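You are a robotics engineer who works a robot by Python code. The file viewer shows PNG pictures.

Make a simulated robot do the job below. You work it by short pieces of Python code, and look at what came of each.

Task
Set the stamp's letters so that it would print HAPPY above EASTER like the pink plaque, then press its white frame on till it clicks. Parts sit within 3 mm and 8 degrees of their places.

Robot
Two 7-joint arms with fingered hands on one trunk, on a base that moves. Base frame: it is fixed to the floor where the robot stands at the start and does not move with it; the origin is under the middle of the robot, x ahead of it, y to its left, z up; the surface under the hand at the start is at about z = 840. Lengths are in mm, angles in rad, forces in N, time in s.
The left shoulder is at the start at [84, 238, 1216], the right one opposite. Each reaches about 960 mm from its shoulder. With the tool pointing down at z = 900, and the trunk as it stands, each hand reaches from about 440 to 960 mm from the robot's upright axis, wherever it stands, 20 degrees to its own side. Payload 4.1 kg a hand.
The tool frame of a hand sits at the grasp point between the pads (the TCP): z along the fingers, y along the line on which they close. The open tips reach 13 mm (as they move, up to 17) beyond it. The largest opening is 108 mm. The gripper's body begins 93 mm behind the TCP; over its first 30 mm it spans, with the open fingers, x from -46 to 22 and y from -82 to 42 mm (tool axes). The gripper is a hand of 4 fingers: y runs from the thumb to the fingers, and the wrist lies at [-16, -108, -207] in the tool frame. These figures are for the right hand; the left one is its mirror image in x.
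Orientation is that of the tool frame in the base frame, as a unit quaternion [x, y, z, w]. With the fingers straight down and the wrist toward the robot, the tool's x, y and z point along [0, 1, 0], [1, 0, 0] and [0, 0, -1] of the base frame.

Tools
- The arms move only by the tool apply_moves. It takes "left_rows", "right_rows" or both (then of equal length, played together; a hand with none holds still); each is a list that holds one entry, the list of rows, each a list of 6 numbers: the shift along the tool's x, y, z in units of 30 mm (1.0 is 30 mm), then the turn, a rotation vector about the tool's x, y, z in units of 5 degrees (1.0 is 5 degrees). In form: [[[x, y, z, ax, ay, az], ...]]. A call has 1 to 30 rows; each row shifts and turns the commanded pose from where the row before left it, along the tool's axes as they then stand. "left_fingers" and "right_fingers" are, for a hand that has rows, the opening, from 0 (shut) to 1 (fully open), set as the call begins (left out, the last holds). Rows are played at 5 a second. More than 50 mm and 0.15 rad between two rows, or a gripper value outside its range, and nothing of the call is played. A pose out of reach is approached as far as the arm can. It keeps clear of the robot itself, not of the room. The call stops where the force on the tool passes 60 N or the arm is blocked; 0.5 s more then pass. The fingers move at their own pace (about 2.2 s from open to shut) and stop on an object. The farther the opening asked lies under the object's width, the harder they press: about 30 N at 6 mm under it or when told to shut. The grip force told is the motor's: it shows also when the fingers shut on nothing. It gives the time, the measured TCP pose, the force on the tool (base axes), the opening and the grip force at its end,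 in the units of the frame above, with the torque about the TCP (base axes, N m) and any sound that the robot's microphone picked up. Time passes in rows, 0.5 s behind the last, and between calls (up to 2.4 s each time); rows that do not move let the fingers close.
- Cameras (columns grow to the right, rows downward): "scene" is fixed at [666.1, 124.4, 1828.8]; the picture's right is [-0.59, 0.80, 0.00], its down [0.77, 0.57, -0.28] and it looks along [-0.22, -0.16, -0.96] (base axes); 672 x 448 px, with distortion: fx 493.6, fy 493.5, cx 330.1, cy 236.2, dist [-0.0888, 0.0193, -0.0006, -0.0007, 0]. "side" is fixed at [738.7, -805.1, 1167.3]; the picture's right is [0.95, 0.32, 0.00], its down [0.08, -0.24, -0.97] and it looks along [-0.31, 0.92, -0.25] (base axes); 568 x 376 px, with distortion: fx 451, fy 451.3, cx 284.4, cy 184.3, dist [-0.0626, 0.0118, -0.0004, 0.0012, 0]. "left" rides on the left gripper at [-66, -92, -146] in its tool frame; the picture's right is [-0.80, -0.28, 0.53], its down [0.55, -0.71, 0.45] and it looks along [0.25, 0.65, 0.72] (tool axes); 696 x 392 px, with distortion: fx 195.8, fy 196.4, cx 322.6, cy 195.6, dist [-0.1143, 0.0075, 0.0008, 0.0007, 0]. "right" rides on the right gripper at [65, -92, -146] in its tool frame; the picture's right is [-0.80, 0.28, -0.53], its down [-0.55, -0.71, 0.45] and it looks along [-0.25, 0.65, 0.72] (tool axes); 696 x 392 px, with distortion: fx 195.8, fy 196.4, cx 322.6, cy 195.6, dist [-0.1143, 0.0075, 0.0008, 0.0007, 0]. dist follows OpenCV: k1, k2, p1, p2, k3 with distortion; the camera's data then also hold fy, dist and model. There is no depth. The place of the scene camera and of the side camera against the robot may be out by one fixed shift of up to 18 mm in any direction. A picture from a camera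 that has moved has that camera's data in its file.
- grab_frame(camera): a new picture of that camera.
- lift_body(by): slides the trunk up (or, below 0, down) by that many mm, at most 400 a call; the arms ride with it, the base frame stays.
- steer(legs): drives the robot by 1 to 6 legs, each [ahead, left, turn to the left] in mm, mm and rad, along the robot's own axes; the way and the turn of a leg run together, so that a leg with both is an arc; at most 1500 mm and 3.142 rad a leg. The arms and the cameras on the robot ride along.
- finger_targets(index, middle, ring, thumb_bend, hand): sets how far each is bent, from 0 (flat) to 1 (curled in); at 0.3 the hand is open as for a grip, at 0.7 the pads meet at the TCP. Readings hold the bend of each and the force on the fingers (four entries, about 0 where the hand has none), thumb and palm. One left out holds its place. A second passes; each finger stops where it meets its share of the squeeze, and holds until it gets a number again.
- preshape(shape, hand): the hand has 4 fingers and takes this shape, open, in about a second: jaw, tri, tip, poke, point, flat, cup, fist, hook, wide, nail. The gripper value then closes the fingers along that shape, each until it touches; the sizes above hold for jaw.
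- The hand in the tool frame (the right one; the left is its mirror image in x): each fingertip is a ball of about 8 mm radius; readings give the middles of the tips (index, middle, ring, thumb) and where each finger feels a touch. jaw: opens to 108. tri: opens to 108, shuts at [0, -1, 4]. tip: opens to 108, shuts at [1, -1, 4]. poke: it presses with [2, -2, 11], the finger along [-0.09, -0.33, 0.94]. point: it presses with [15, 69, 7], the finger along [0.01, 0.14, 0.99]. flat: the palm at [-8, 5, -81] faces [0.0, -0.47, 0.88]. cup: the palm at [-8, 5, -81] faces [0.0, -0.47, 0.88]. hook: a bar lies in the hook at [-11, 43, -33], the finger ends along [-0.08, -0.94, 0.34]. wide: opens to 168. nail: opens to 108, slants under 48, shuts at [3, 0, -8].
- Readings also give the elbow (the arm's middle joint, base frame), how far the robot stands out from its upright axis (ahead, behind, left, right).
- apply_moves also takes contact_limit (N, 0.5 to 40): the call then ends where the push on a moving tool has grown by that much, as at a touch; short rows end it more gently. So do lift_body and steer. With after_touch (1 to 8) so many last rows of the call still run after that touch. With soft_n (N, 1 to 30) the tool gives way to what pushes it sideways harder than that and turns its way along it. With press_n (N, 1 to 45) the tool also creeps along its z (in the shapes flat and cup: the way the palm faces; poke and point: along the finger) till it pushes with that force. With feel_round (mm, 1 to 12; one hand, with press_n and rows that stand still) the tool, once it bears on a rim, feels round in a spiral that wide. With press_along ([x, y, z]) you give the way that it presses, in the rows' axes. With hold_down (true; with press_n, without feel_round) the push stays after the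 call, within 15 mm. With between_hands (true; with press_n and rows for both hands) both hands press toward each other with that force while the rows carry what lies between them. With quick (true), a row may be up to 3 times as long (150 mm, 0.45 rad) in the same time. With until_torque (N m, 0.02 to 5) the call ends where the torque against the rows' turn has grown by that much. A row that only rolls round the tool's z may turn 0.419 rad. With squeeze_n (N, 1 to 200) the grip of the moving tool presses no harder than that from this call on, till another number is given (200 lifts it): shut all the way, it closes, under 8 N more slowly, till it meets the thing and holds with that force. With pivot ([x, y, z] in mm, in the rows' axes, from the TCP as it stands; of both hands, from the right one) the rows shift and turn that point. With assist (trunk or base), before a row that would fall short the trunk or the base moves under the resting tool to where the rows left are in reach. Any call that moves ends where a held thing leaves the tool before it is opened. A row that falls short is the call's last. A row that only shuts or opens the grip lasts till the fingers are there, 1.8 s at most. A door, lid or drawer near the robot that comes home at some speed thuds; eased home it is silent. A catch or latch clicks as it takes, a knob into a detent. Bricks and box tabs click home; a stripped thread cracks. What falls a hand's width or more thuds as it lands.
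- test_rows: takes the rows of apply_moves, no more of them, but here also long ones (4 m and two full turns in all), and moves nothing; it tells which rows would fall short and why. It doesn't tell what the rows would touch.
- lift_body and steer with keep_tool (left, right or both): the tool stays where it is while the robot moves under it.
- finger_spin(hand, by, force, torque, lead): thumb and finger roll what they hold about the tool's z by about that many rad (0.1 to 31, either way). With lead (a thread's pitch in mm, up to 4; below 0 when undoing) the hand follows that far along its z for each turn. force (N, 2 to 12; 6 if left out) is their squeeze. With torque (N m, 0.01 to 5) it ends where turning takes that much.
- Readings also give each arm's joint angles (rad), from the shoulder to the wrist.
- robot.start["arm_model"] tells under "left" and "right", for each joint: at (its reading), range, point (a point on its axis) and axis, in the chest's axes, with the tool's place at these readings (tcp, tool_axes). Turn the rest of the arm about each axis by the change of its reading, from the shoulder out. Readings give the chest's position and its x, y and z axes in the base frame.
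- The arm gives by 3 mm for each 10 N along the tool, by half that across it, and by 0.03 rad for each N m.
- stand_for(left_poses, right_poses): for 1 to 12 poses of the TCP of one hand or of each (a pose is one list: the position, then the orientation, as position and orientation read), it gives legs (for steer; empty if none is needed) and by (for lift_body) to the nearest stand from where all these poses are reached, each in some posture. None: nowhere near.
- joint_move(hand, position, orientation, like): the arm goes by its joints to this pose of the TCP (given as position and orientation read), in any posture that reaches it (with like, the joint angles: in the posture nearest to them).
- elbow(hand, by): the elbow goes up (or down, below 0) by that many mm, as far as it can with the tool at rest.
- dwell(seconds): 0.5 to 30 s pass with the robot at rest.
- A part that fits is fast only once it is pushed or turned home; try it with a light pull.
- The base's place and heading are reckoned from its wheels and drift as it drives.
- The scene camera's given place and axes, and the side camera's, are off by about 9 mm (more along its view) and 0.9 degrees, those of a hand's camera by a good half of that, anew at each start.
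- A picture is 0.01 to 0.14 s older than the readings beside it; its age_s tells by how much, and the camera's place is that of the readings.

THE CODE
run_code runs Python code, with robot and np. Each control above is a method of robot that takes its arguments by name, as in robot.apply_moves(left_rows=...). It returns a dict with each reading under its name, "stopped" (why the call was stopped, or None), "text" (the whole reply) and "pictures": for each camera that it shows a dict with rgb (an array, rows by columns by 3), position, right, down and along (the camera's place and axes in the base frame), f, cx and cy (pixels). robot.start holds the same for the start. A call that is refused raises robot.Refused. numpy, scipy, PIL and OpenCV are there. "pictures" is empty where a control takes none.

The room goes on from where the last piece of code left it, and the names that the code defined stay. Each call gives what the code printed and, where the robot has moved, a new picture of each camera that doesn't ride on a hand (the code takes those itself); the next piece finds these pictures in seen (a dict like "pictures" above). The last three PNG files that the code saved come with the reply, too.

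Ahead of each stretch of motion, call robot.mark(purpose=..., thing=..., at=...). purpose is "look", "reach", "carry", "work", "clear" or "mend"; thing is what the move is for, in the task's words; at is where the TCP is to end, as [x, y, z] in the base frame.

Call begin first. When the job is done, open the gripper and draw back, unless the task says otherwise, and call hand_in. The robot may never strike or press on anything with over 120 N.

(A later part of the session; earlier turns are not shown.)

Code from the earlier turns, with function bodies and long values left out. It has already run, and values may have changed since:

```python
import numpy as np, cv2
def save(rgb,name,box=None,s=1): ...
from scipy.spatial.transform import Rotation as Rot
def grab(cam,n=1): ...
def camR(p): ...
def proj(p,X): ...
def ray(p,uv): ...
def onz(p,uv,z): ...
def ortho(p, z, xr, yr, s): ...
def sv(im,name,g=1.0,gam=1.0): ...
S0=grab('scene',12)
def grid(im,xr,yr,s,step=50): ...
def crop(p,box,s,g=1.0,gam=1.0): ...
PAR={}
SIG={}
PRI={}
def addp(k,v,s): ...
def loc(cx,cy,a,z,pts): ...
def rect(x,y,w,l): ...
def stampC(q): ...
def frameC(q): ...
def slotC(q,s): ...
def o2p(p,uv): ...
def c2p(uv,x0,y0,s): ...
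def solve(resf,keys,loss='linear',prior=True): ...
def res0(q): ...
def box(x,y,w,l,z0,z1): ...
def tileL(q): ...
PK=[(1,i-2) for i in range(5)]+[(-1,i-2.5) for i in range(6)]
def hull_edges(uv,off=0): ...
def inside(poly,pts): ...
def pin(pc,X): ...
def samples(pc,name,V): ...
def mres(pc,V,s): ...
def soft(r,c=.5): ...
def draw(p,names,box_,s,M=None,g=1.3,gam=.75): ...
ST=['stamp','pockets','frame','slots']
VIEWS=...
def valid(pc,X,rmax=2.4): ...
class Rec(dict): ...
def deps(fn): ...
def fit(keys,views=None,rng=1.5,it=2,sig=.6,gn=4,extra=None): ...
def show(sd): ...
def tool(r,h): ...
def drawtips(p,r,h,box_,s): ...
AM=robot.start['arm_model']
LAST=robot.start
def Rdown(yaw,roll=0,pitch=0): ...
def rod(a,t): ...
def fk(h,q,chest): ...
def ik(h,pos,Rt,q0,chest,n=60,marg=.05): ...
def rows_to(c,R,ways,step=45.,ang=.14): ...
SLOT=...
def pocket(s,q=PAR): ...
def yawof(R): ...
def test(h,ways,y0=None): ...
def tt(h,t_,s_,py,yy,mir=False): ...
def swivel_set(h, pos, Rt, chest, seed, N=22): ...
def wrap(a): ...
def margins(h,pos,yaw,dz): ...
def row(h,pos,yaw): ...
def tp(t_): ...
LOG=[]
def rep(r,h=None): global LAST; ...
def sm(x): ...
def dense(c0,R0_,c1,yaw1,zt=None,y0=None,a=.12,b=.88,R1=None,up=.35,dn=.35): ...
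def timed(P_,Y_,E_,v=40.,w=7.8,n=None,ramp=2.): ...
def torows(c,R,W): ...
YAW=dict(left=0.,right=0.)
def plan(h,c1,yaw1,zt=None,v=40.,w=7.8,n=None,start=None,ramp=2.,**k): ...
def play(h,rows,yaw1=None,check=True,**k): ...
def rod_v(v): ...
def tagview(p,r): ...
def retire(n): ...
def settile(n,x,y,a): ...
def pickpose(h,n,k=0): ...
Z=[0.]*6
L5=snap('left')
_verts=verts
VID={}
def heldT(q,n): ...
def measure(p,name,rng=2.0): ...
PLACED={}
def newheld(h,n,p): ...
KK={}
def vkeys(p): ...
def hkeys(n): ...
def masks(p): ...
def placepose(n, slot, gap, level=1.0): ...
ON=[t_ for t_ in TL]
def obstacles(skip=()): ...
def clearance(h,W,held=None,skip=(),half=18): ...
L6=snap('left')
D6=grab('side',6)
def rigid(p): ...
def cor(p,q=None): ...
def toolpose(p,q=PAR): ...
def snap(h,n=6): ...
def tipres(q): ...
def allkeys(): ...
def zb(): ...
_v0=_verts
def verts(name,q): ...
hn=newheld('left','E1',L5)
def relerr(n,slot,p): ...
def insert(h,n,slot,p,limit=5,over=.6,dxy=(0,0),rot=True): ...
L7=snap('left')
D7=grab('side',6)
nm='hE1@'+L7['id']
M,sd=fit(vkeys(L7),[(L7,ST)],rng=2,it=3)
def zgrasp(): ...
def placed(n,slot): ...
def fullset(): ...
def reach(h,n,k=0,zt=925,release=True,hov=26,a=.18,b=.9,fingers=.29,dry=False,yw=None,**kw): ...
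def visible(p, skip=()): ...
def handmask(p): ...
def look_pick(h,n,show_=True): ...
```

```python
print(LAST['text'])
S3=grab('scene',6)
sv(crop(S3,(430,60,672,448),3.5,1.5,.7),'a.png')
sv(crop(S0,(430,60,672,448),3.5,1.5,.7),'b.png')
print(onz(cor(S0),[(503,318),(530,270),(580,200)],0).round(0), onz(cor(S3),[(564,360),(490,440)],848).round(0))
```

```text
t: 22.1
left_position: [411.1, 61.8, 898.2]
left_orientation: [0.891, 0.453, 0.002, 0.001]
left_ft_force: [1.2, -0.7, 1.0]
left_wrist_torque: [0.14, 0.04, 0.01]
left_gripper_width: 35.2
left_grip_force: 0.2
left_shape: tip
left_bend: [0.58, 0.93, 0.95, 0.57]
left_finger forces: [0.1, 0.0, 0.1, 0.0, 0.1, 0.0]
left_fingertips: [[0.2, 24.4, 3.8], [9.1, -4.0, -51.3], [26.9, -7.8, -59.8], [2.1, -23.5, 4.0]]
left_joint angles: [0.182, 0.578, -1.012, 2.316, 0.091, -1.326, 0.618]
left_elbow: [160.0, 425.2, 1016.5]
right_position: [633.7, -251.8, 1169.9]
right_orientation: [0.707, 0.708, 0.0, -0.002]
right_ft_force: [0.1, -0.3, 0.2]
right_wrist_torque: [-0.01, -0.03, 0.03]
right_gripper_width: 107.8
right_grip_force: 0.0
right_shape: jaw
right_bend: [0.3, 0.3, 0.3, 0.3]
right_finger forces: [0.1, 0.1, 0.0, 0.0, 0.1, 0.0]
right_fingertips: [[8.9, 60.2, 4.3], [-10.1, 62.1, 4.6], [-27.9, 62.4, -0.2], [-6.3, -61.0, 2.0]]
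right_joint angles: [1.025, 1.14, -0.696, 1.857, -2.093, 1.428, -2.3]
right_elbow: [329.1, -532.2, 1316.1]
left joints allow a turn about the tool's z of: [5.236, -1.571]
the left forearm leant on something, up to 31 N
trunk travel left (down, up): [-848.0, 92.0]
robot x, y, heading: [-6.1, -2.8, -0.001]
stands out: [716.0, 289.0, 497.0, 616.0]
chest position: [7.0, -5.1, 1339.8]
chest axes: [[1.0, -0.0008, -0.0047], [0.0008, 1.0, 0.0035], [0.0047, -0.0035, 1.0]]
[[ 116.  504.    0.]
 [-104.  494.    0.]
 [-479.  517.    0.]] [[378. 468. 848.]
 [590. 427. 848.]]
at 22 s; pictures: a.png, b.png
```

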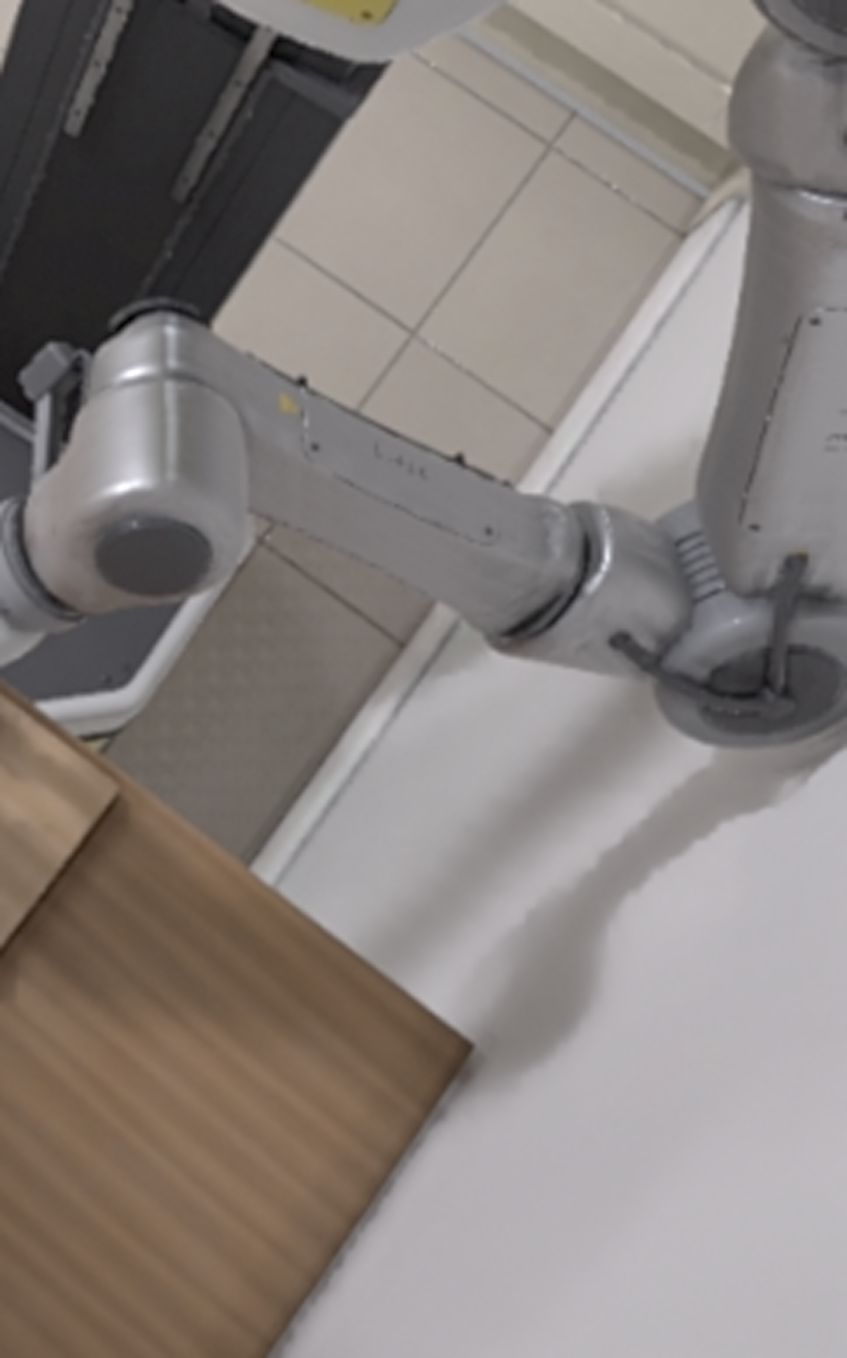

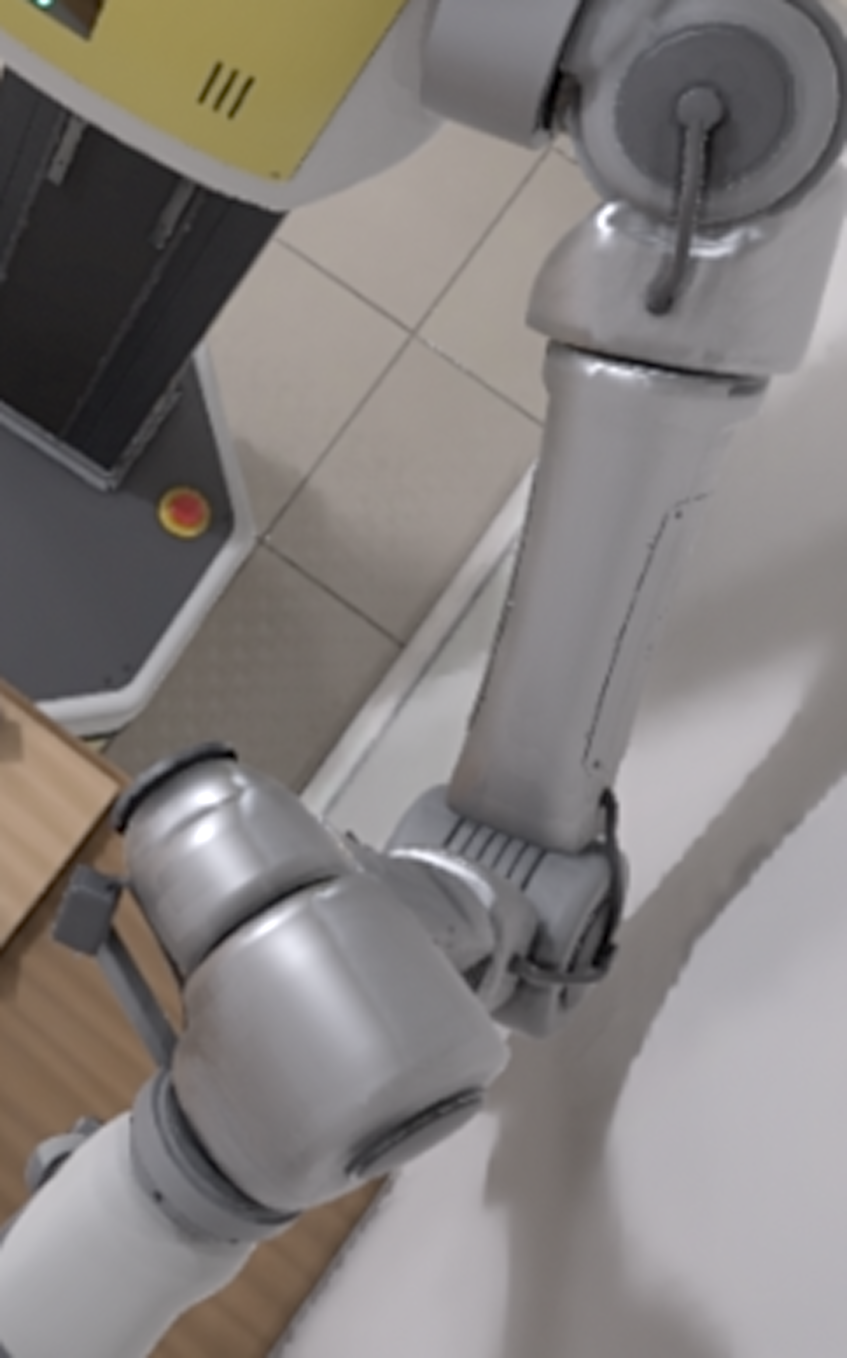

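```python
def chestnow(): return np.array([4.5,-1,LAST['chest position'][2]])+[4.5,0,-6.5]
def table(h,pos,yaw,seed,every=2):
    rg=np.array(AM[h]['range'])
    L_=swivel_set(h,np.array(pos,float),Rdown(yaw),chestnow(),seed,N=9)
    L_.sort(key=lambda a:a[1][1])
    for q,el in L_[::every]: print('  el',el.round(0),'q',q.round(2),'marg %.2f'%np.minimum(q-rg[:,0],rg[:,1]-q).min())
q=LAST['left_joint angles']
print('Y'); table('left',[411,66,898],-36,q,1)
print('H'); table('left',[389,131,885],-51,q)
print('T'); table('left',[495,187,885],-160,[.6,.5,-.8,1.3,-1.2,-1.,2.])
```

```text
Y
  el [ 38. 205. 953.] q [-0.17 -0.04 -0.55  2.29 -0.01 -1.53 -0.18] marg 0.23
  el [ 48. 237. 950.] q [-0.14  0.04 -0.6   2.29  0.01 -1.52 -0.08] marg 0.22
  el [ 60. 269. 951.] q [-0.1   0.13 -0.65  2.3   0.04 -1.5   0.02] marg 0.21
  el [ 74. 300. 954.] q [-0.06  0.21 -0.7   2.31  0.06 -1.48  0.13] marg 0.21
  el [ 90. 328. 961.] q [-0.02  0.29 -0.76  2.31  0.07 -1.46  0.23] marg 0.20
  el [107. 355. 969.] q [ 0.03  0.37 -0.81  2.32  0.09 -1.43  0.33] marg 0.20
  el [126. 380. 980.] q [ 0.08  0.44 -0.88  2.32  0.1  -1.41  0.43] marg 0.19
  el [146. 402. 993.] q [ 0.13  0.51 -0.94  2.32  0.1  -1.38  0.53] marg 0.19
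  el [ 167.  422. 1008.] q [ 0.19  0.58 -1.01  2.33  0.11 -1.35  0.62] marg 0.19
  el [ 167.  422. 1008.] q [ 0.19  0.58 -1.01  2.33  0.11 -1.35  0.62] marg 0.19
  el [ 188.  438. 1025.] q [ 0.25  0.63 -1.08  2.33  0.11 -1.32  0.72] marg 0.18
  el [ 209.  451. 1042.] q [ 0.32  0.68 -1.16  2.33  0.1  -1.3   0.81] marg 0.18
  el [ 230.  462. 1060.] q [ 0.39  0.73 -1.24  2.33  0.1  -1.27  0.9 ] marg 0.18
  el [ 250.  470. 1079.] q [ 0.46  0.77 -1.32  2.33  0.09 -1.25  0.99] marg 0.18
  el [ 270.  475. 1098.] q [ 0.54  0.8  -1.41  2.33  0.08 -1.22  1.08] marg 0.18
  el [ 327.  477. 1156.] q [ 0.77  0.85 -1.67  2.33  0.03 -1.15  1.34] marg 0.19
  el [ 290.  478. 1118.] q [ 0.62  0.82 -1.49  2.33  0.06 -1.2   1.17] marg 0.18
  el [ 309.  479. 1137.] q [ 0.69  0.84 -1.58  2.33  0.05 -1.17  1.26] marg 0.18
H
  el [ 36. 325. 961.] q [-0.17  0.27 -0.45  2.38  0.4  -1.49 -0.29] marg 0.14
  el [ 55. 386. 980.] q [-0.12  0.44 -0.57  2.38  0.42 -1.38 -0.12] marg 0.13
  el [  83.  439. 1006.] q [-0.04  0.6  -0.69  2.39  0.42 -1.27  0.06] marg 0.13
  el [ 115.  480. 1038.] q [ 0.05  0.74 -0.83  2.39  0.39 -1.16  0.23] marg 0.13
  el [ 149.  510. 1072.] q [ 0.16  0.86 -0.98  2.38  0.35 -1.06  0.4 ] marg 0.13
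  el [ 166.  521. 1089.] q [ 0.22  0.91 -1.06  2.38  0.32 -1.02  0.48] marg 0.13
  el [ 199.  536. 1122.] q [ 0.35  0.99 -1.23  2.37  0.25 -0.94  0.65] marg 0.14
  el [ 275.  541. 1197.] q [ 0.7   1.08 -1.67  2.34  0.03 -0.79  1.06] marg 0.18
  el [ 261.  543. 1183.] q [ 0.63  1.08 -1.58  2.35  0.08 -0.82  0.97] marg 0.17
T
  el [ 464.  129. 1386.] q [ 1.8   0.08 -2.99  1.36 -2.55 -1.05  3.21] marg -0.42
  el [ 471.  162. 1397.] q [ 1.8   0.18 -2.84  1.4  -2.74 -0.98  3.32] marg -0.32
  el [ 475.  196. 1403.] q [ 1.78  0.28 -2.71  1.44 -2.93 -0.92  3.46] marg -0.46
  el [ 476.  231. 1405.] q [ 1.75  0.38 -2.58  1.48 -3.13 -0.89  3.6 ] marg -0.60
  el [ 475.  266. 1401.] q [ 1.71  0.47 -2.45  1.53 -3.33 -0.88  3.75] marg -0.75
  el [ 474.  284. 1397.] q [ 1.69  0.52 -2.39  1.55 -3.43 -0.88  3.82] marg -0.82
  el [ 468.  319. 1385.] q [ 1.63  0.6  -2.26  1.59 -3.63 -0.91  3.97] marg -0.96
  el [ 460.  353. 1367.] q [ 1.55  0.69 -2.12  1.63 -3.81 -0.96  4.1 ] marg -1.10
  el [ 448.  385. 1342.] q [ 1.45  0.75 -1.96  1.66 -3.98 -1.04  4.22] marg -1.22
at 22 s; pictures: none, as the robot has not moved
```

```python
robot.mark(purpose='mend',thing='left elbow off the wall',at=[411,66,899])
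r=rep(robot.elbow(hand='left',by=-50),'left'); print(r['stands out'],r['chest position'])
def forecast(h,W,q=None,start=None):
    q=np.array(LAST[h+'_joint angles'] if q is None else q); ch=chestnow(); els=[]; qs=[]
    for c,R in W:
        q,e=ik(h,c,R,q,ch,marg=.02); els.append(fk(h,q,ch)[2][3]); qs.append(q)
    return np.array(els),np.array(qs)
def line(a,ya,b,yb,n=12): return [(np.array(a)+(np.array(b)-np.array(a))*k/n,Rdown(ya+(yb-ya)*k/n)) for k in range(1,n+1)]
for a,b in[(2,3),(3,4),(5,6),(7,8),(1,2)]:
    A,B=LOG[a],LOG[b]
    e,qs=forecast('left',line(A['left_position'],yawof(tool(A,'left')[1]),B['left_position'],yawof(tool(B,'left')[1])),A['left_joint angles'])
    print(A['left_position'],B['left_position'],e[-1].round(0),B['left_elbow'])
```

```text
t 23.3 stopped: None
  left [410.4  67.1 898.1] yaw -36.10 tilt [-0.31  0.1 ] F [-0.9, 1.0, -0.5] w 35.2 g 0.1 
    q [-0.038, 0.284, -0.745, 2.299, 0.065, -1.428, 0.204] el [77.9, 321.7, 969.4] 
    tips [[0.2, 24.4, 3.8], [9.1, -4.0, -51.3], [26.9, -7.8, -59.8], [2.1, -23.5, 4.0]] [0.0, 0.0, 0.0, 0.0, 0.0, 0.0]
  # the left forearm leant on something, up to 19 N
[715.0, 289.0, 404.0, 612.0] [4.5, -1.6, 1340.7]
[516.2, 128.7, 930.2] [513.7, 70.7, 902.9] [177. 314. 971.] [169.3, 312.7, 976.1]
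[513.7, 70.7, 902.9] [514.9, 70.7, 872.3] [164. 313. 968.] [158.6, 316.1, 973.3]
[514.7, 70.7, 872.3] [436.6, -41.5, 900.1] [124. 198. 956.] [175.6, 243.5, 971.6]
[437.4, -44.0, 893.1] [411.1, 61.8, 898.2] [ 176.  424. 1013.] [160.0, 425.2, 1016.5]
[632.6, 266.9, 1053.8] [516.2, 128.7, 930.2] [177. 360. 984.] [168.6, 358.1, 993.2]
at 23 s; pictures: scene, side
```

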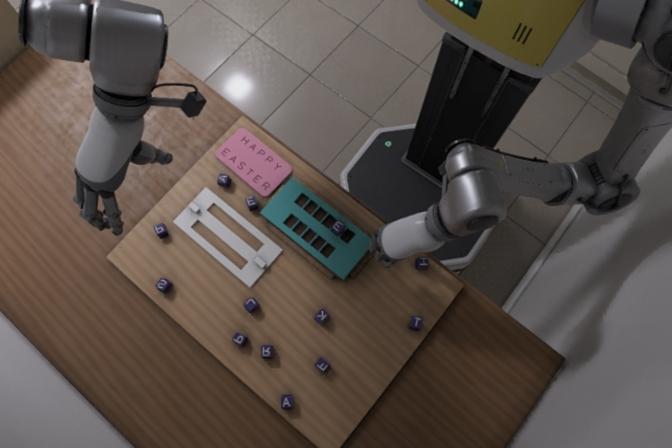

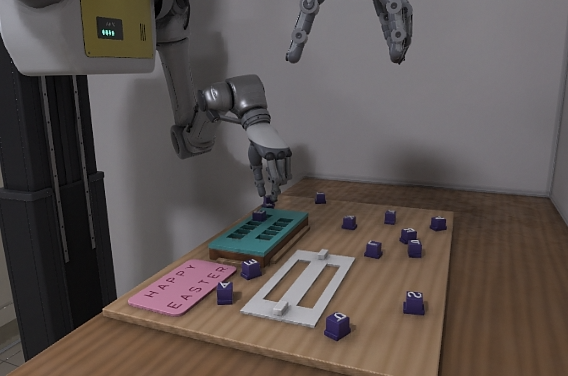

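```python
def wallcheck(h,W):
    e,qs=forecast(h,W); rg=np.array(AM[h]['range'])
    wall=495-(e[:,0]-160)*.05
    print('  forecast elbow end',e[-1].round(0),'max y %.0f'%e[:,1].max(),'min y %.0f'%e[:,1].min(),'min z %.0f'%e[:,2].min(),'wall gap %.0f'%(wall-e[:,1]-75).min(),'margin %.2f'%np.minimum(qs-rg[:,0],rg[:,1]-qs).min())
    return (wall-e[:,1]-75).min()
def grasp(h,n,p,k=0):
    c1,yw=pickpose(h,n,k); yw+=360*round((YAW[h]-yw)/360)
    rows,W=plan(h,c1,yw,v=11,ramp=1,start=toolpose(p),zt=toolpose(p)[0][2],a=0,b=.5,dn=1.)
    r=play(h,rows,yw)
    if abs(np.array(r[h+'_ft_force'])).max()>4: raise RuntimeError('force')
    r=play(h,[Z],check=False,fingers=0.,squeeze_n=15)
    g=snap(h); g['full']=fullset(); masks(g)
    fit(vkeys(g),[(g,ST+visible(g,[n]))],rng=2,it=2)
    hn=newheld(h,n,g); print('prior',[round(PAR[k_],2) for k_ in hkeys(hn)])
    fit(hkeys(hn),[(g,[hn+'@'+g['id']])],rng=2.5,it=2); M,sd=fit(hkeys(hn),[(g,[hn+'@'+g['id']])],rng=1.5,it=2); show(sd)
    sv(draw(g,[hn+'@'+g['id']],BX[h],12),'a.png'); GV[n]=g
    return g
GV={}; BX=dict(left=(285,200,365,280),right=(285,200,365,280))
V=look_pick('left','Y')
g=grasp('left','Y',V)
```

```text
view [-0.95, 0.09, 0.38, 0.01, 0.09, -0.01] tile [410.03  67.02 -36.24] -> [409.93, 66.89, -36.33]
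t 24.3 stopped: None
  left [411.7  64.3 872.6] yaw -36.51 tilt [0.31 0.15] F [0.0, 0.4, 0.9] w 35.2 g 0.1 
    q [-0.049, 0.288, -0.752, 2.232, 0.063, -1.361, 0.192] el [73.5, 329.1, 965.9] 
    tips [[0.2, 24.4, 3.8], [9.1, -4.0, -51.3], [26.9, -7.8, -59.8], [2.1, -23.5, 4.0]] [0.0, 0.1, 0.1, 0.1, 0.0, 0.0]
  # left joints allow a turn about the tool's z of: [5.236, -0.873]
t 26.0 stopped: None
  left [411.7  64.5 872.7] yaw -36.41 tilt [0.15 0.21] F [-0.5, -0.4, 0.5] w 18.7 g 15.1 
    q [-0.049, 0.29, -0.752, 2.234, 0.063, -1.361, 0.192] el [73.5, 329.1, 965.9] 
    tips [[-1.0, 13.6, 4.0], [8.7, -4.5, -56.7], [27.0, -7.1, -65.5], [0.4, -16.6, 1.5]] [13.8, 0.0, 0.0, 0.0, 13.8, 0.1]
  # left_touch: [[-1.3, 9.3, 4.0], -, -, [0.3, -11.8, 1.8]]
  # left joints allow a turn about the tool's z of: [5.236, -0.873]
prior [0.09, -1.97, 14.53, -0.36, -0.23, -0.14]
hY_t0 -1.89 ± 0.2 | hY_t1 -0.42 ± 0.4 | hY_t2 14.56 ± 0.37 | hY_r0 1.78 ± 1.7 | hY_r1 -0.05 ± 0.86 | hY_r2 1.27 ± 0.97 |
at 26 s; pictures: scene, side, a.png
```

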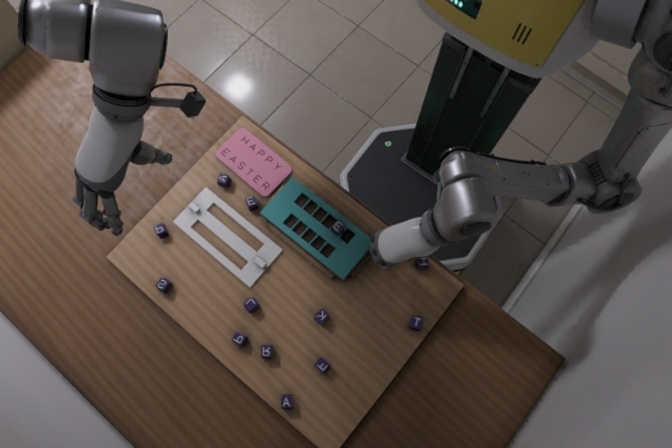

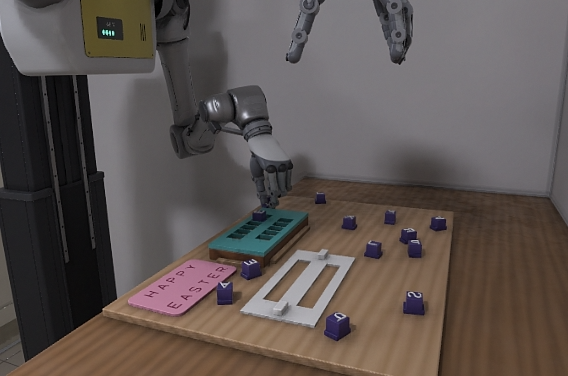

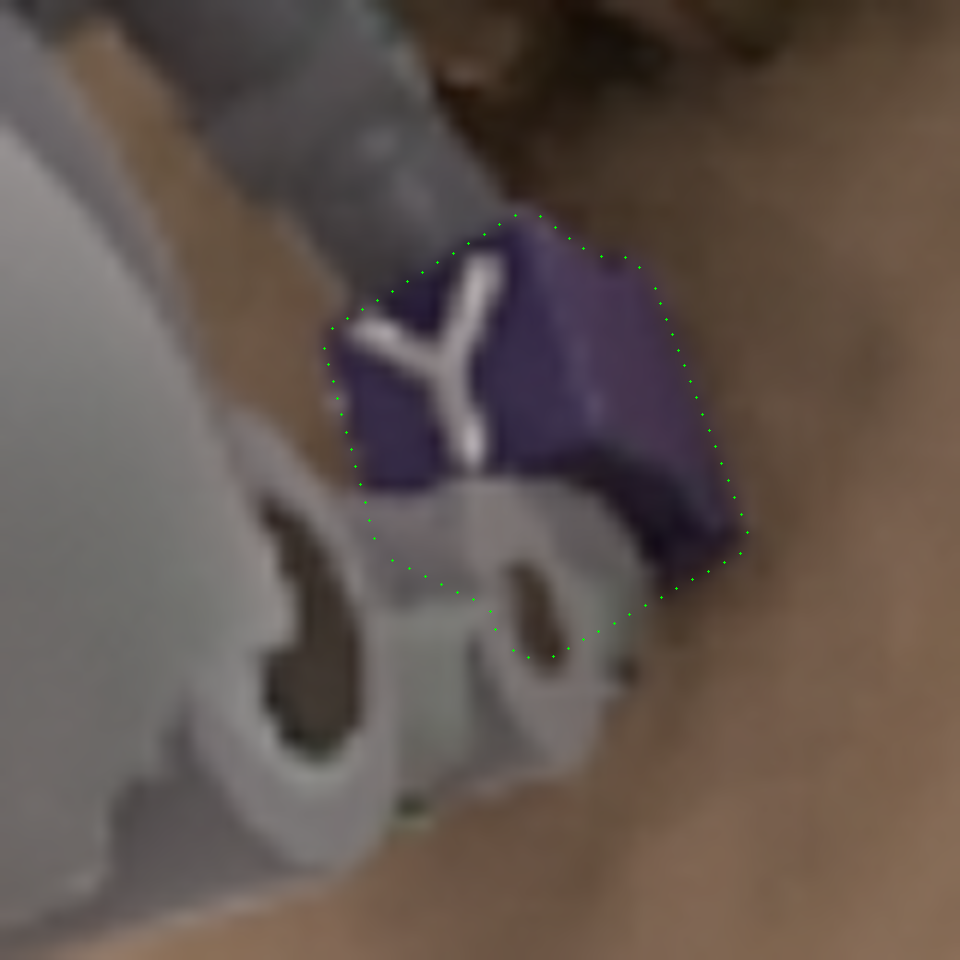

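```python
def carry(h,n,slot,zt=930,gap=3.5,yw=None,a=.2,b=.86,dry=False,**kw):
    c1,R1=placepose(n,slot,gap,level=0); y_=yawof(R1)
    yw=y_+360*round(((YAW[h] if yw is None else yw)-y_)/360)
    rows,W=plan(h,c1,yw,zt=zt,a=a,b=b,start=toolpose(GV[n]),**kw)
    print('rows',len(rows),'clear',clearance(h,W,True,[n],10)); gapw=wallcheck(h,W)
    if dry: print(robot.test_rows(**{h+'_rows':[rows]})['text']); return
    assert gapw>25
    robot.mark(purpose='carry',thing='letter '+n[0],at=(c1-[0,0,gap+6]).tolist())
    r=play(h,rows,yw)
    if n in ON: ON.remove(n)
    return look_place(h,n,slot)
def look_place(h,n,slot):
    p=snap(h); p['full']=fullset(); masks(p); nm=f"h{n}@{p['id']}"
    fit(vkeys(p),[(p,ST)],rng=2.5,it=2); M,sd=fit(vkeys(p),[(p,ST)],rng=1.2,it=2); print('view',[round(PAR[k],2) for k in vkeys(p)],[round(v,2) for v in sd.values()])
    VIEWS.append((p,ST[:]))
    for i in range(3):
        for s,sg in(('t',[.6,.6,.35]),('r',[1.5,2,1.5])): k=f'h{n}_{s}{i}'; PRI[k]=PAR[k]; SIG[k]=sg[i]
    fit(hkeys('h'+n),[(p,[nm])],rng=2.,it=2); M,sd=fit(hkeys('h'+n),[(p,[nm])],rng=1.5,it=2); show(sd)
    print('rel',relerr(n,slot,p))
    d=grab('side',4); u=proj(cor(d),pocket(slot)+[0,0,10]).round().astype(int)
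    sv(np.hstack([draw(p,[nm,'pockets'],BX[h],10),draw(d,[nm],(u[0]-32,u[1]-40,u[0]+32,u[1]+40),10)]),'a.png')
    return p
V=carry('left','Y','Y',v=32,up=.4)
```

```text
rows 9 clear {'stamp': (np.float64(6.6), 8), 'E1': (np.float64(14.4), 8)}
  forecast elbow end [137. 170. 963.] max y 326 min y 168 min z 955 wall gap 98 margin 0.18
t 28.2 stopped: None
  left [485.6 -30.9 901.9] yaw -1.46 tilt [-0.33 -0.32] F [0.9, 0.6, -0.1] w 18.1 g 14.8 
    q [0.239, 0.047, -0.939, 1.911, -0.323, -1.625, 0.934] el [181.2, 224.3, 974.5] 
    tips [[-1.0, 13.6, 4.0], [9.2, -3.3, -63.4], [28.3, -3.9, -71.4], [-0.2, -16.0, 2.2]] [13.8, 0.0, 0.1, 0.0, 13.7, 0.1]
  # left_touch: [[-0.8, 9.2, 4.3], -, -, [0.3, -12.1, 2.3]]
  # left joints allow a turn about the tool's z of: [4.887, -0.349]
view [-0.7, 0.01, 0.72, 0.02, 0.07, 0.03] [np.float64(0.05), np.float64(0.04), np.float64(0.1), np.float64(0.04), np.float64(0.05), np.float64(0.02)]
hY_t0 -2.23 ± 0.19 | hY_t1 -0.32 ± 0.29 | hY_t2 14.56 ± 0.32 | hY_r0 1.45 ± 1.16 | hY_r1 -0.29 ± 0.93 | hY_r2 0.81 ± 0.86 | 
rel (array([ 1.49, -0.02,  3.96]), array([-0.61,  1.2 ,  0.59]))
at 28 s; pictures: scene, side, a.png
```

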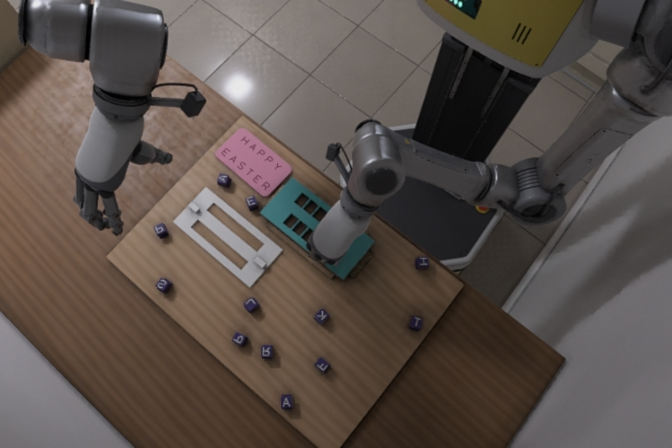

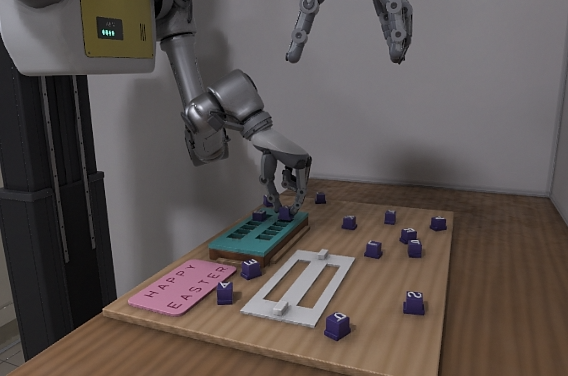

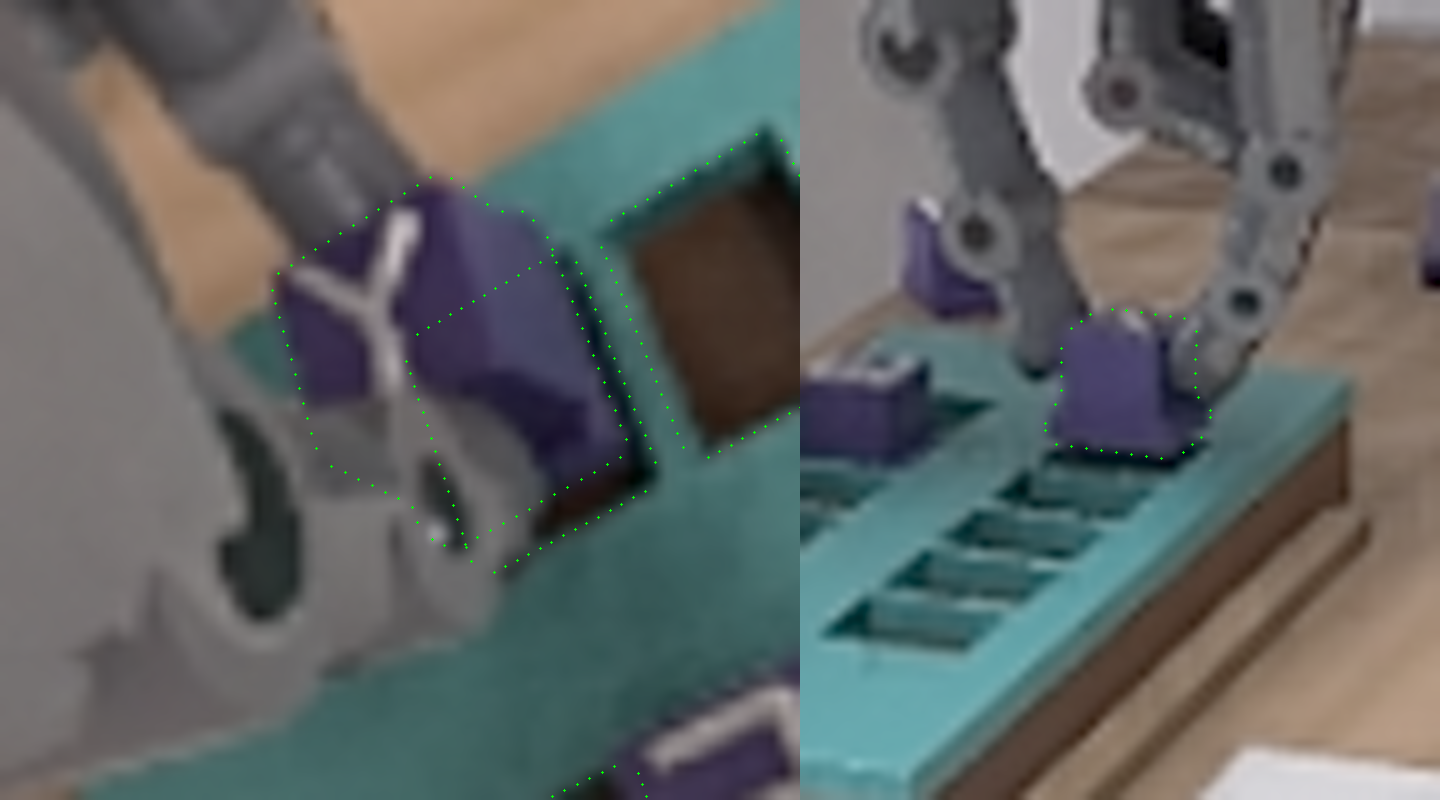

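```python
def look_in(h,n,slot):
    p=snap(h); p['full']=fullset()+[PK.index(SLOT[slot])]; masks(p); nm=f"h{n}@{p['id']}"
    fit(vkeys(p),[(p,ST)],rng=2.5,it=2); fit(vkeys(p),[(p,ST)],rng=1.2,it=2); print('rel',relerr(n,slot,p))
    d=grab('side',4); u=proj(cor(d),pocket(slot)+[0,0,10]).round().astype(int)
    sv(np.hstack([draw(p,[nm,'pockets'],BX[h],10),draw(d,[nm],(u[0]-32,u[1]-40,u[0]+32,u[1]+40),10)]),'a.png')
    return p
r=insert('left','Y','Y',V); V=look_in('left','Y','Y')
```

```text
t 30.0 stopped: None
  left [483.1 -31.7 892.3] yaw -1.94 tilt [-0.24 -0.08] F [-0.3, -0.8, -0.3] w 18.3 g 15.1 
    q [0.262, 0.091, -0.983, 1.902, -0.291, -1.609, 0.995] el [188.9, 243.5, 974.5] 
    tips [[-1.0, 13.6, 4.0], [9.2, -3.3, -63.4], [28.3, -3.9, -71.4], [-0.2, -16.0, 2.2]] [13.6, 0.1, 0.0, 0.0, 13.6, 0.0]
  # left_touch: [[-1.6, 9.7, 4.5], -, -, [-0.4, -9.6, 2.5]]
  # left joints allow a turn about the tool's z of: [4.887, -0.524]
rel (array([-0.37, -0.1 , -6.87]), array([-0.54,  1.23,  0.07]))
at 30 s; pictures: scene, side, a.png
```

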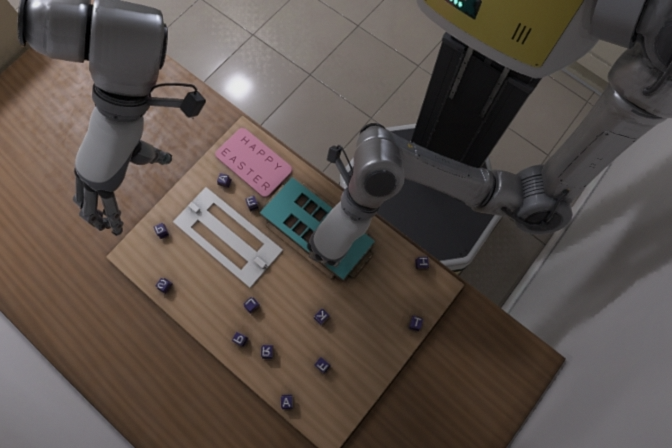

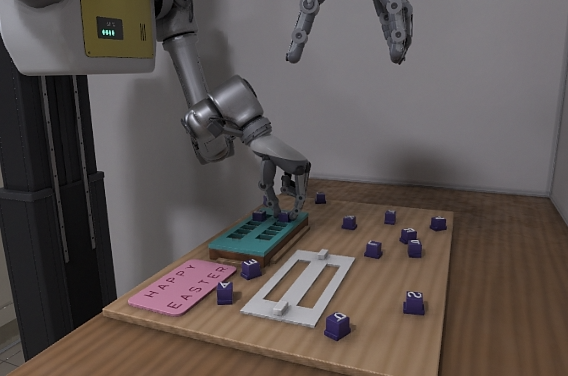

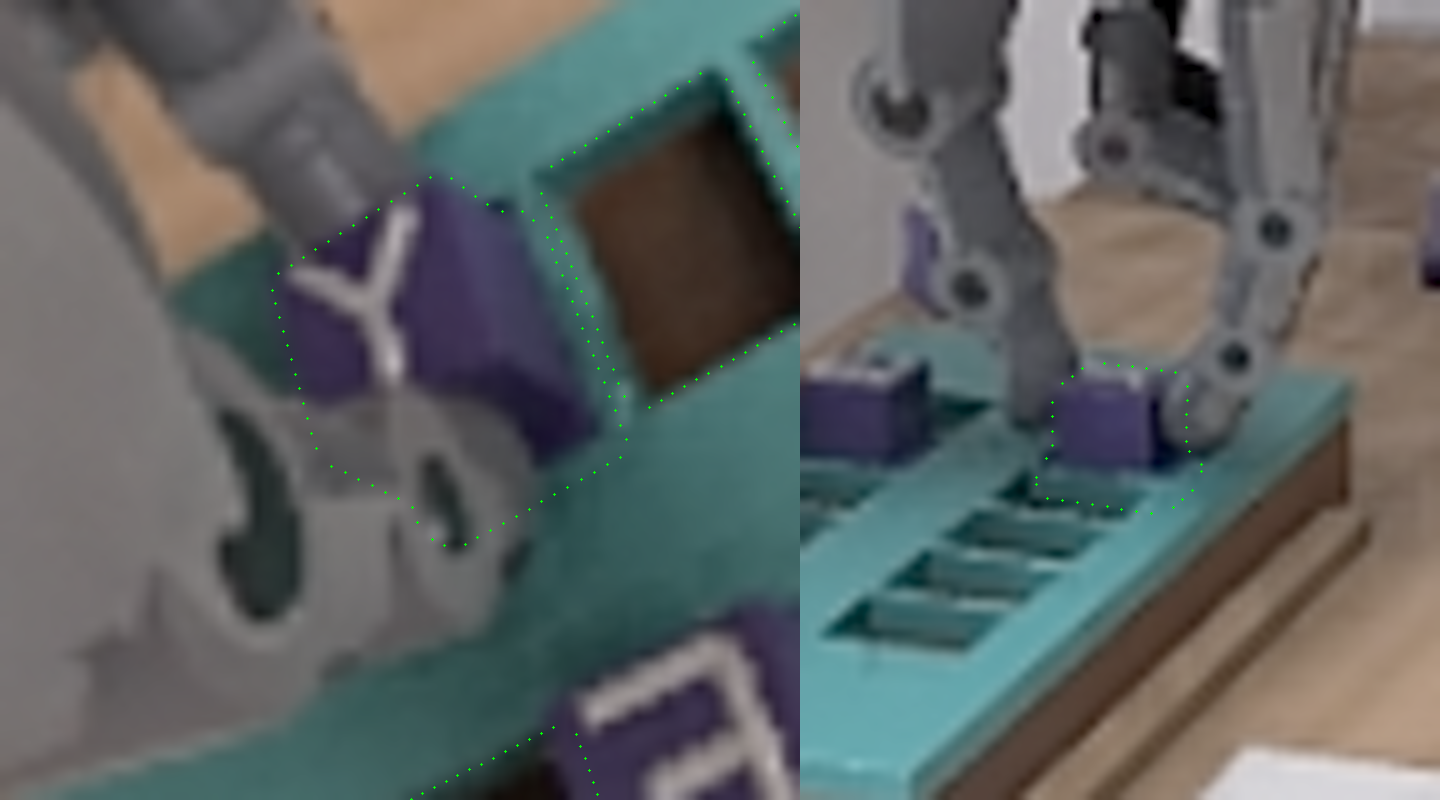

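```python
def reach(h,n,k=0,zt=925,release=None,hov=26,a=.18,b=.9,fingers=.29,dry=False,yw=None,start=None,**kw):
    c1,y_=pickpose(h,n,k); yw=y_+360*round(((YAW[h] if yw is None else yw)-y_)/360)
    rows,W=plan(h,c1+[0,0,hov],yw,zt=zt,a=a,b=b,start=start,**kw)
    print('rows',len(rows),'yaw',yw,'clear',clearance(h,W,half=17)); gw=wallcheck(h,W)
    if dry: print(robot.test_rows(**{h+'_rows':[rows]})['text']); return
    assert gw>25
    if release: rows=[Z]+rows
    robot.mark(purpose='reach',thing='letter '+n[0],at=c1.tolist())
    r=play(h,rows,yw,fingers=fingers)
    return look_pick(h,n)
placed('Y','Y')
V=reach('left','R',release=True,start=toolpose(V),zt=930,a=.12,up=.3)
```

```text
rows 9 yaw 34.42556087982369 clear {'stamp': (np.float64(2.4), 0), 'Y': (np.float64(6.0), 1), 'E1': (np.float64(6.9), 0)}
  forecast elbow end [ 339.  139. 1067.] max y 238 min y 139 min z 970 wall gap 180 margin 0.28
t 33.3 stopped: None
  left [708.4  -8.4 899.6] yaw 34.21 tilt [-0.1   0.05] F [0.2, 0.1, 0.1] w 33.8 g 0.0 
    q [0.792, -0.028, -0.801, 1.098, -0.087, -1.58, 1.51] el [353.7, 167.5, 1080.3] 
    tips [[0.0, 23.0, 4.3], [9.6, -4.0, -51.1], [27.1, -8.5, -60.2], [2.4, -24.0, 3.3]] [0.1, 0.1, 0.0, 0.0, 0.0, 0.1]
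  # left joints allow a turn about the tool's z of: [2.443, -0.698]
view [-0.44, 0.04, 1.64, -0.05, 0.04, 0.12] tile [708.01  -9.24  34.43] -> [707.99, -9.28, 34.73]
at 33 s; pictures: scene, side, a.png
```

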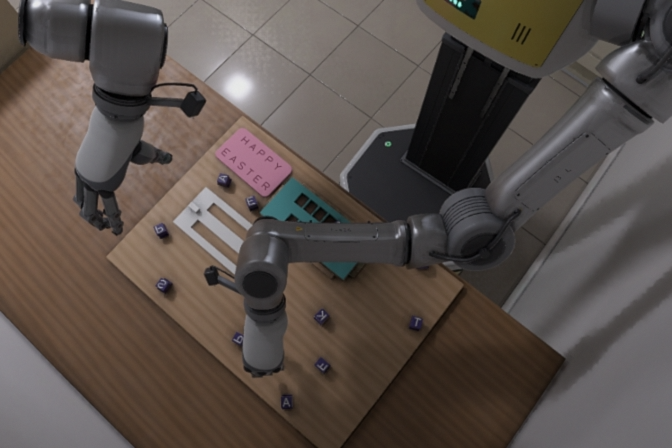

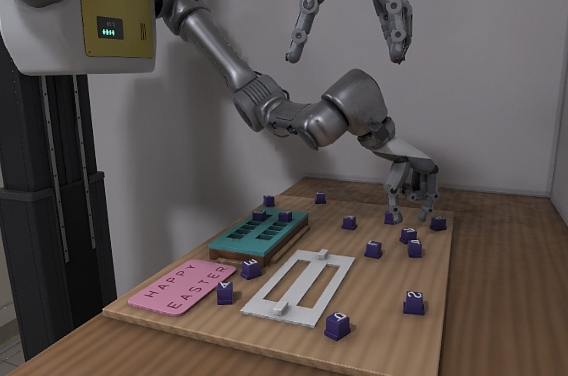

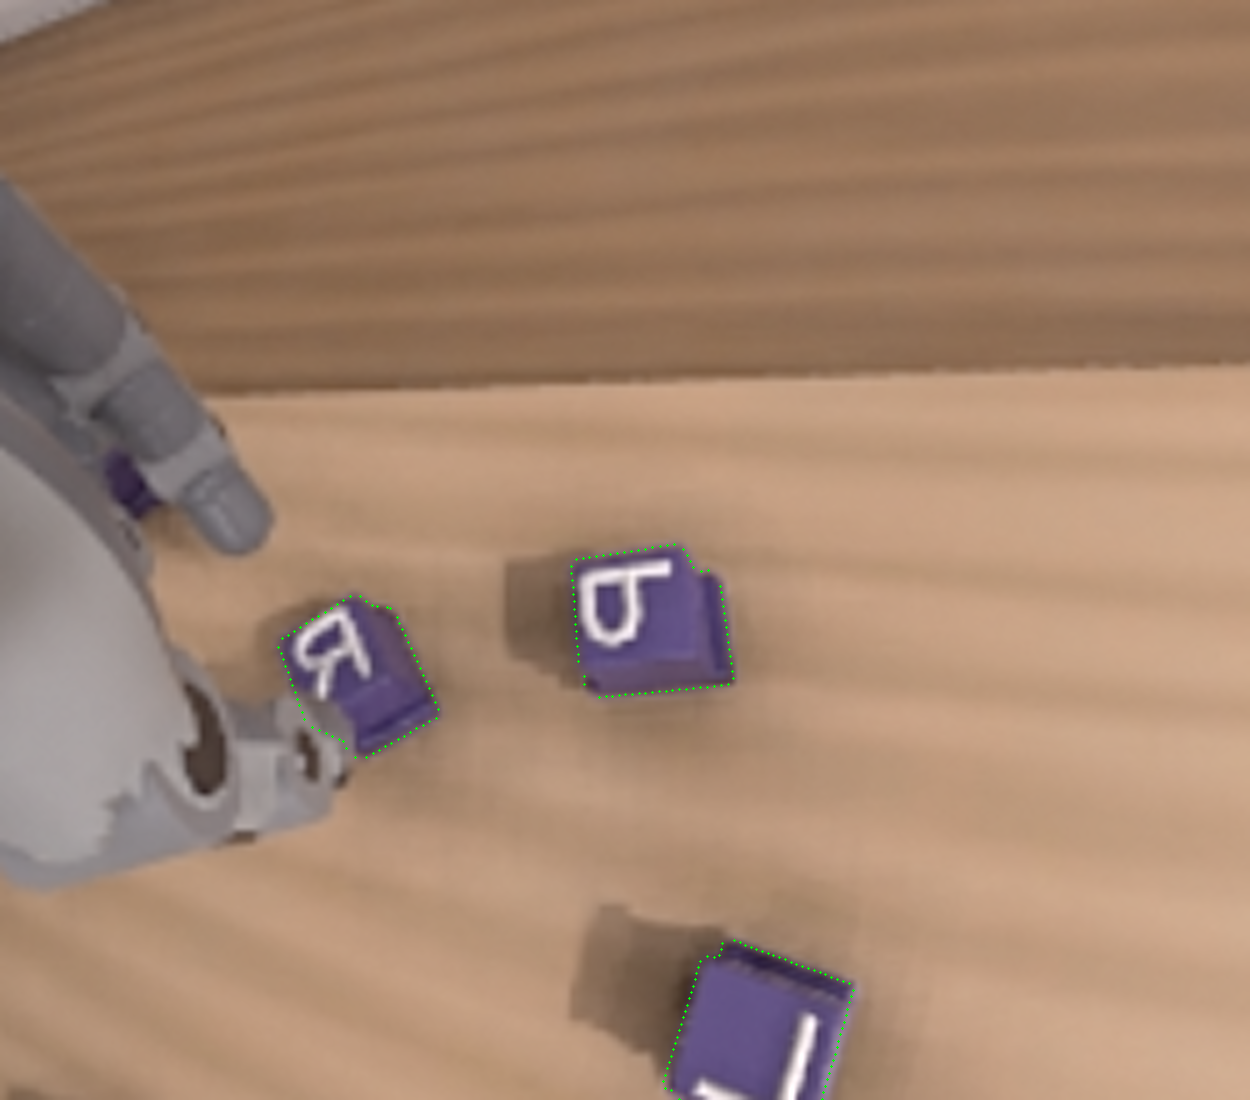

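```python
g=grasp('left','R',V)
V=carry('left','R','R',zt=932,a=.14,b=.86,up=.3,dn=.3)
```

```text
t 34.9 stopped: None
  left [708.6  -6.  872. ] yaw 34.72 tilt [-0.15  0.21] F [-0.3, 0.0, 0.7] w 33.8 g 0.0 
    q [0.798, -0.012, -0.874, 1.037, -0.04, -1.522, 1.578] el [354.0, 175.5, 1080.5] 
    tips [[0.0, 23.0, 4.3], [9.6, -4.0, -51.1], [27.1, -8.5, -60.2], [2.4, -24.0, 3.3]] [0.1, 0.0, 0.1, 0.0, 0.0, 0.0]
  # left joints allow a turn about the tool's z of: [2.269, -0.698]
t 36.6 stopped: None
  left [708.6  -6.  872. ] yaw 34.72 tilt [-0.05  0.15] F [0.2, 0.3, -0.6] w 17.4 g 15.1 
    q [0.798, -0.012, -0.874, 1.037, -0.04, -1.522, 1.578] el [354.6, 172.7, 1082.1] 
    tips [[-0.1, 13.0, 4.3], [9.2, -3.5, -56.9], [26.6, -7.1, -66.2], [0.6, -17.0, 1.1]] [13.1, 0.0, 0.1, 0.0, 13.1, 0.0]
  # left_touch: [[-0.3, 8.7, 3.8], -, -, [0.1, -11.2, 2.8]]
  # left joints allow a turn about the tool's z of: [2.269, -0.698]
prior [-1.27, -2.23, 13.83, 0.01, -0.14, -0.05]
hR_t0 -1.68 ± 0.2 | hR_t1 -0.65 ± 0.39 | hR_t2 13.8 ± 0.37 | hR_r0 2.23 ± 1.73 | hR_r1 0.29 ± 0.86 | hR_r2 0.73 ± 0.95 | 
rows 11 clear {'E1': (np.float64(5.4), 9), 'stamp': (np.float64(5.8), 10), 'Y': (np.float64(13.4), 10)}
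  forecast elbow end [228. 299. 987.] max y 299 min y 172 min z 987 wall gap 117 margin 0.17
t 39.3 stopped: None
  left [436.1 -18.8 899.4] yaw -1.78 tilt [-0.   -0.16] F [1.1, 0.3, 0.1] w 16.6 g 15.1 
    q [0.375, 0.274, -1.222, 2.072, -0.194, -1.742, 1.278] el [227.7, 302.8, 996.3] 
    tips [[-0.8, 14.2, 3.9], [8.5, -1.6, -62.9], [27.0, -5.2, -71.4], [0.6, -17.0, 1.1]] [13.1, 0.0, 0.0, 0.0, 13.0, 0.1]
  # left_touch: [[0.2, 9.9, 3.9], -, -, [0.7, -10.9, 2.7]]
  # left joints allow a turn about the tool's z of: [6.109, -0.698]
view [-0.01, 0.83, 0.05, -0.04, -0.01, 0.07] [np.float64(0.1), np.float64(0.05), np.float64(0.17), np.float64(0.04), np.float64(0.05), np.float64(0.03)]
hR_t0 -1.68 ± 0.33 | hR_t1 -0.68 ± 0.31 | hR_t2 13.83 ± 0.33 | hR_r0 2.24 ± 1.33 | hR_r1 0.59 ± 1.32 | hR_r2 0.58 ± 1.15 | 
rel (array([-0.31, -0.55,  1.69]), array([0.38, 2.2 , 0.51]))
at 39 s; pictures: scene, side, a.png
```

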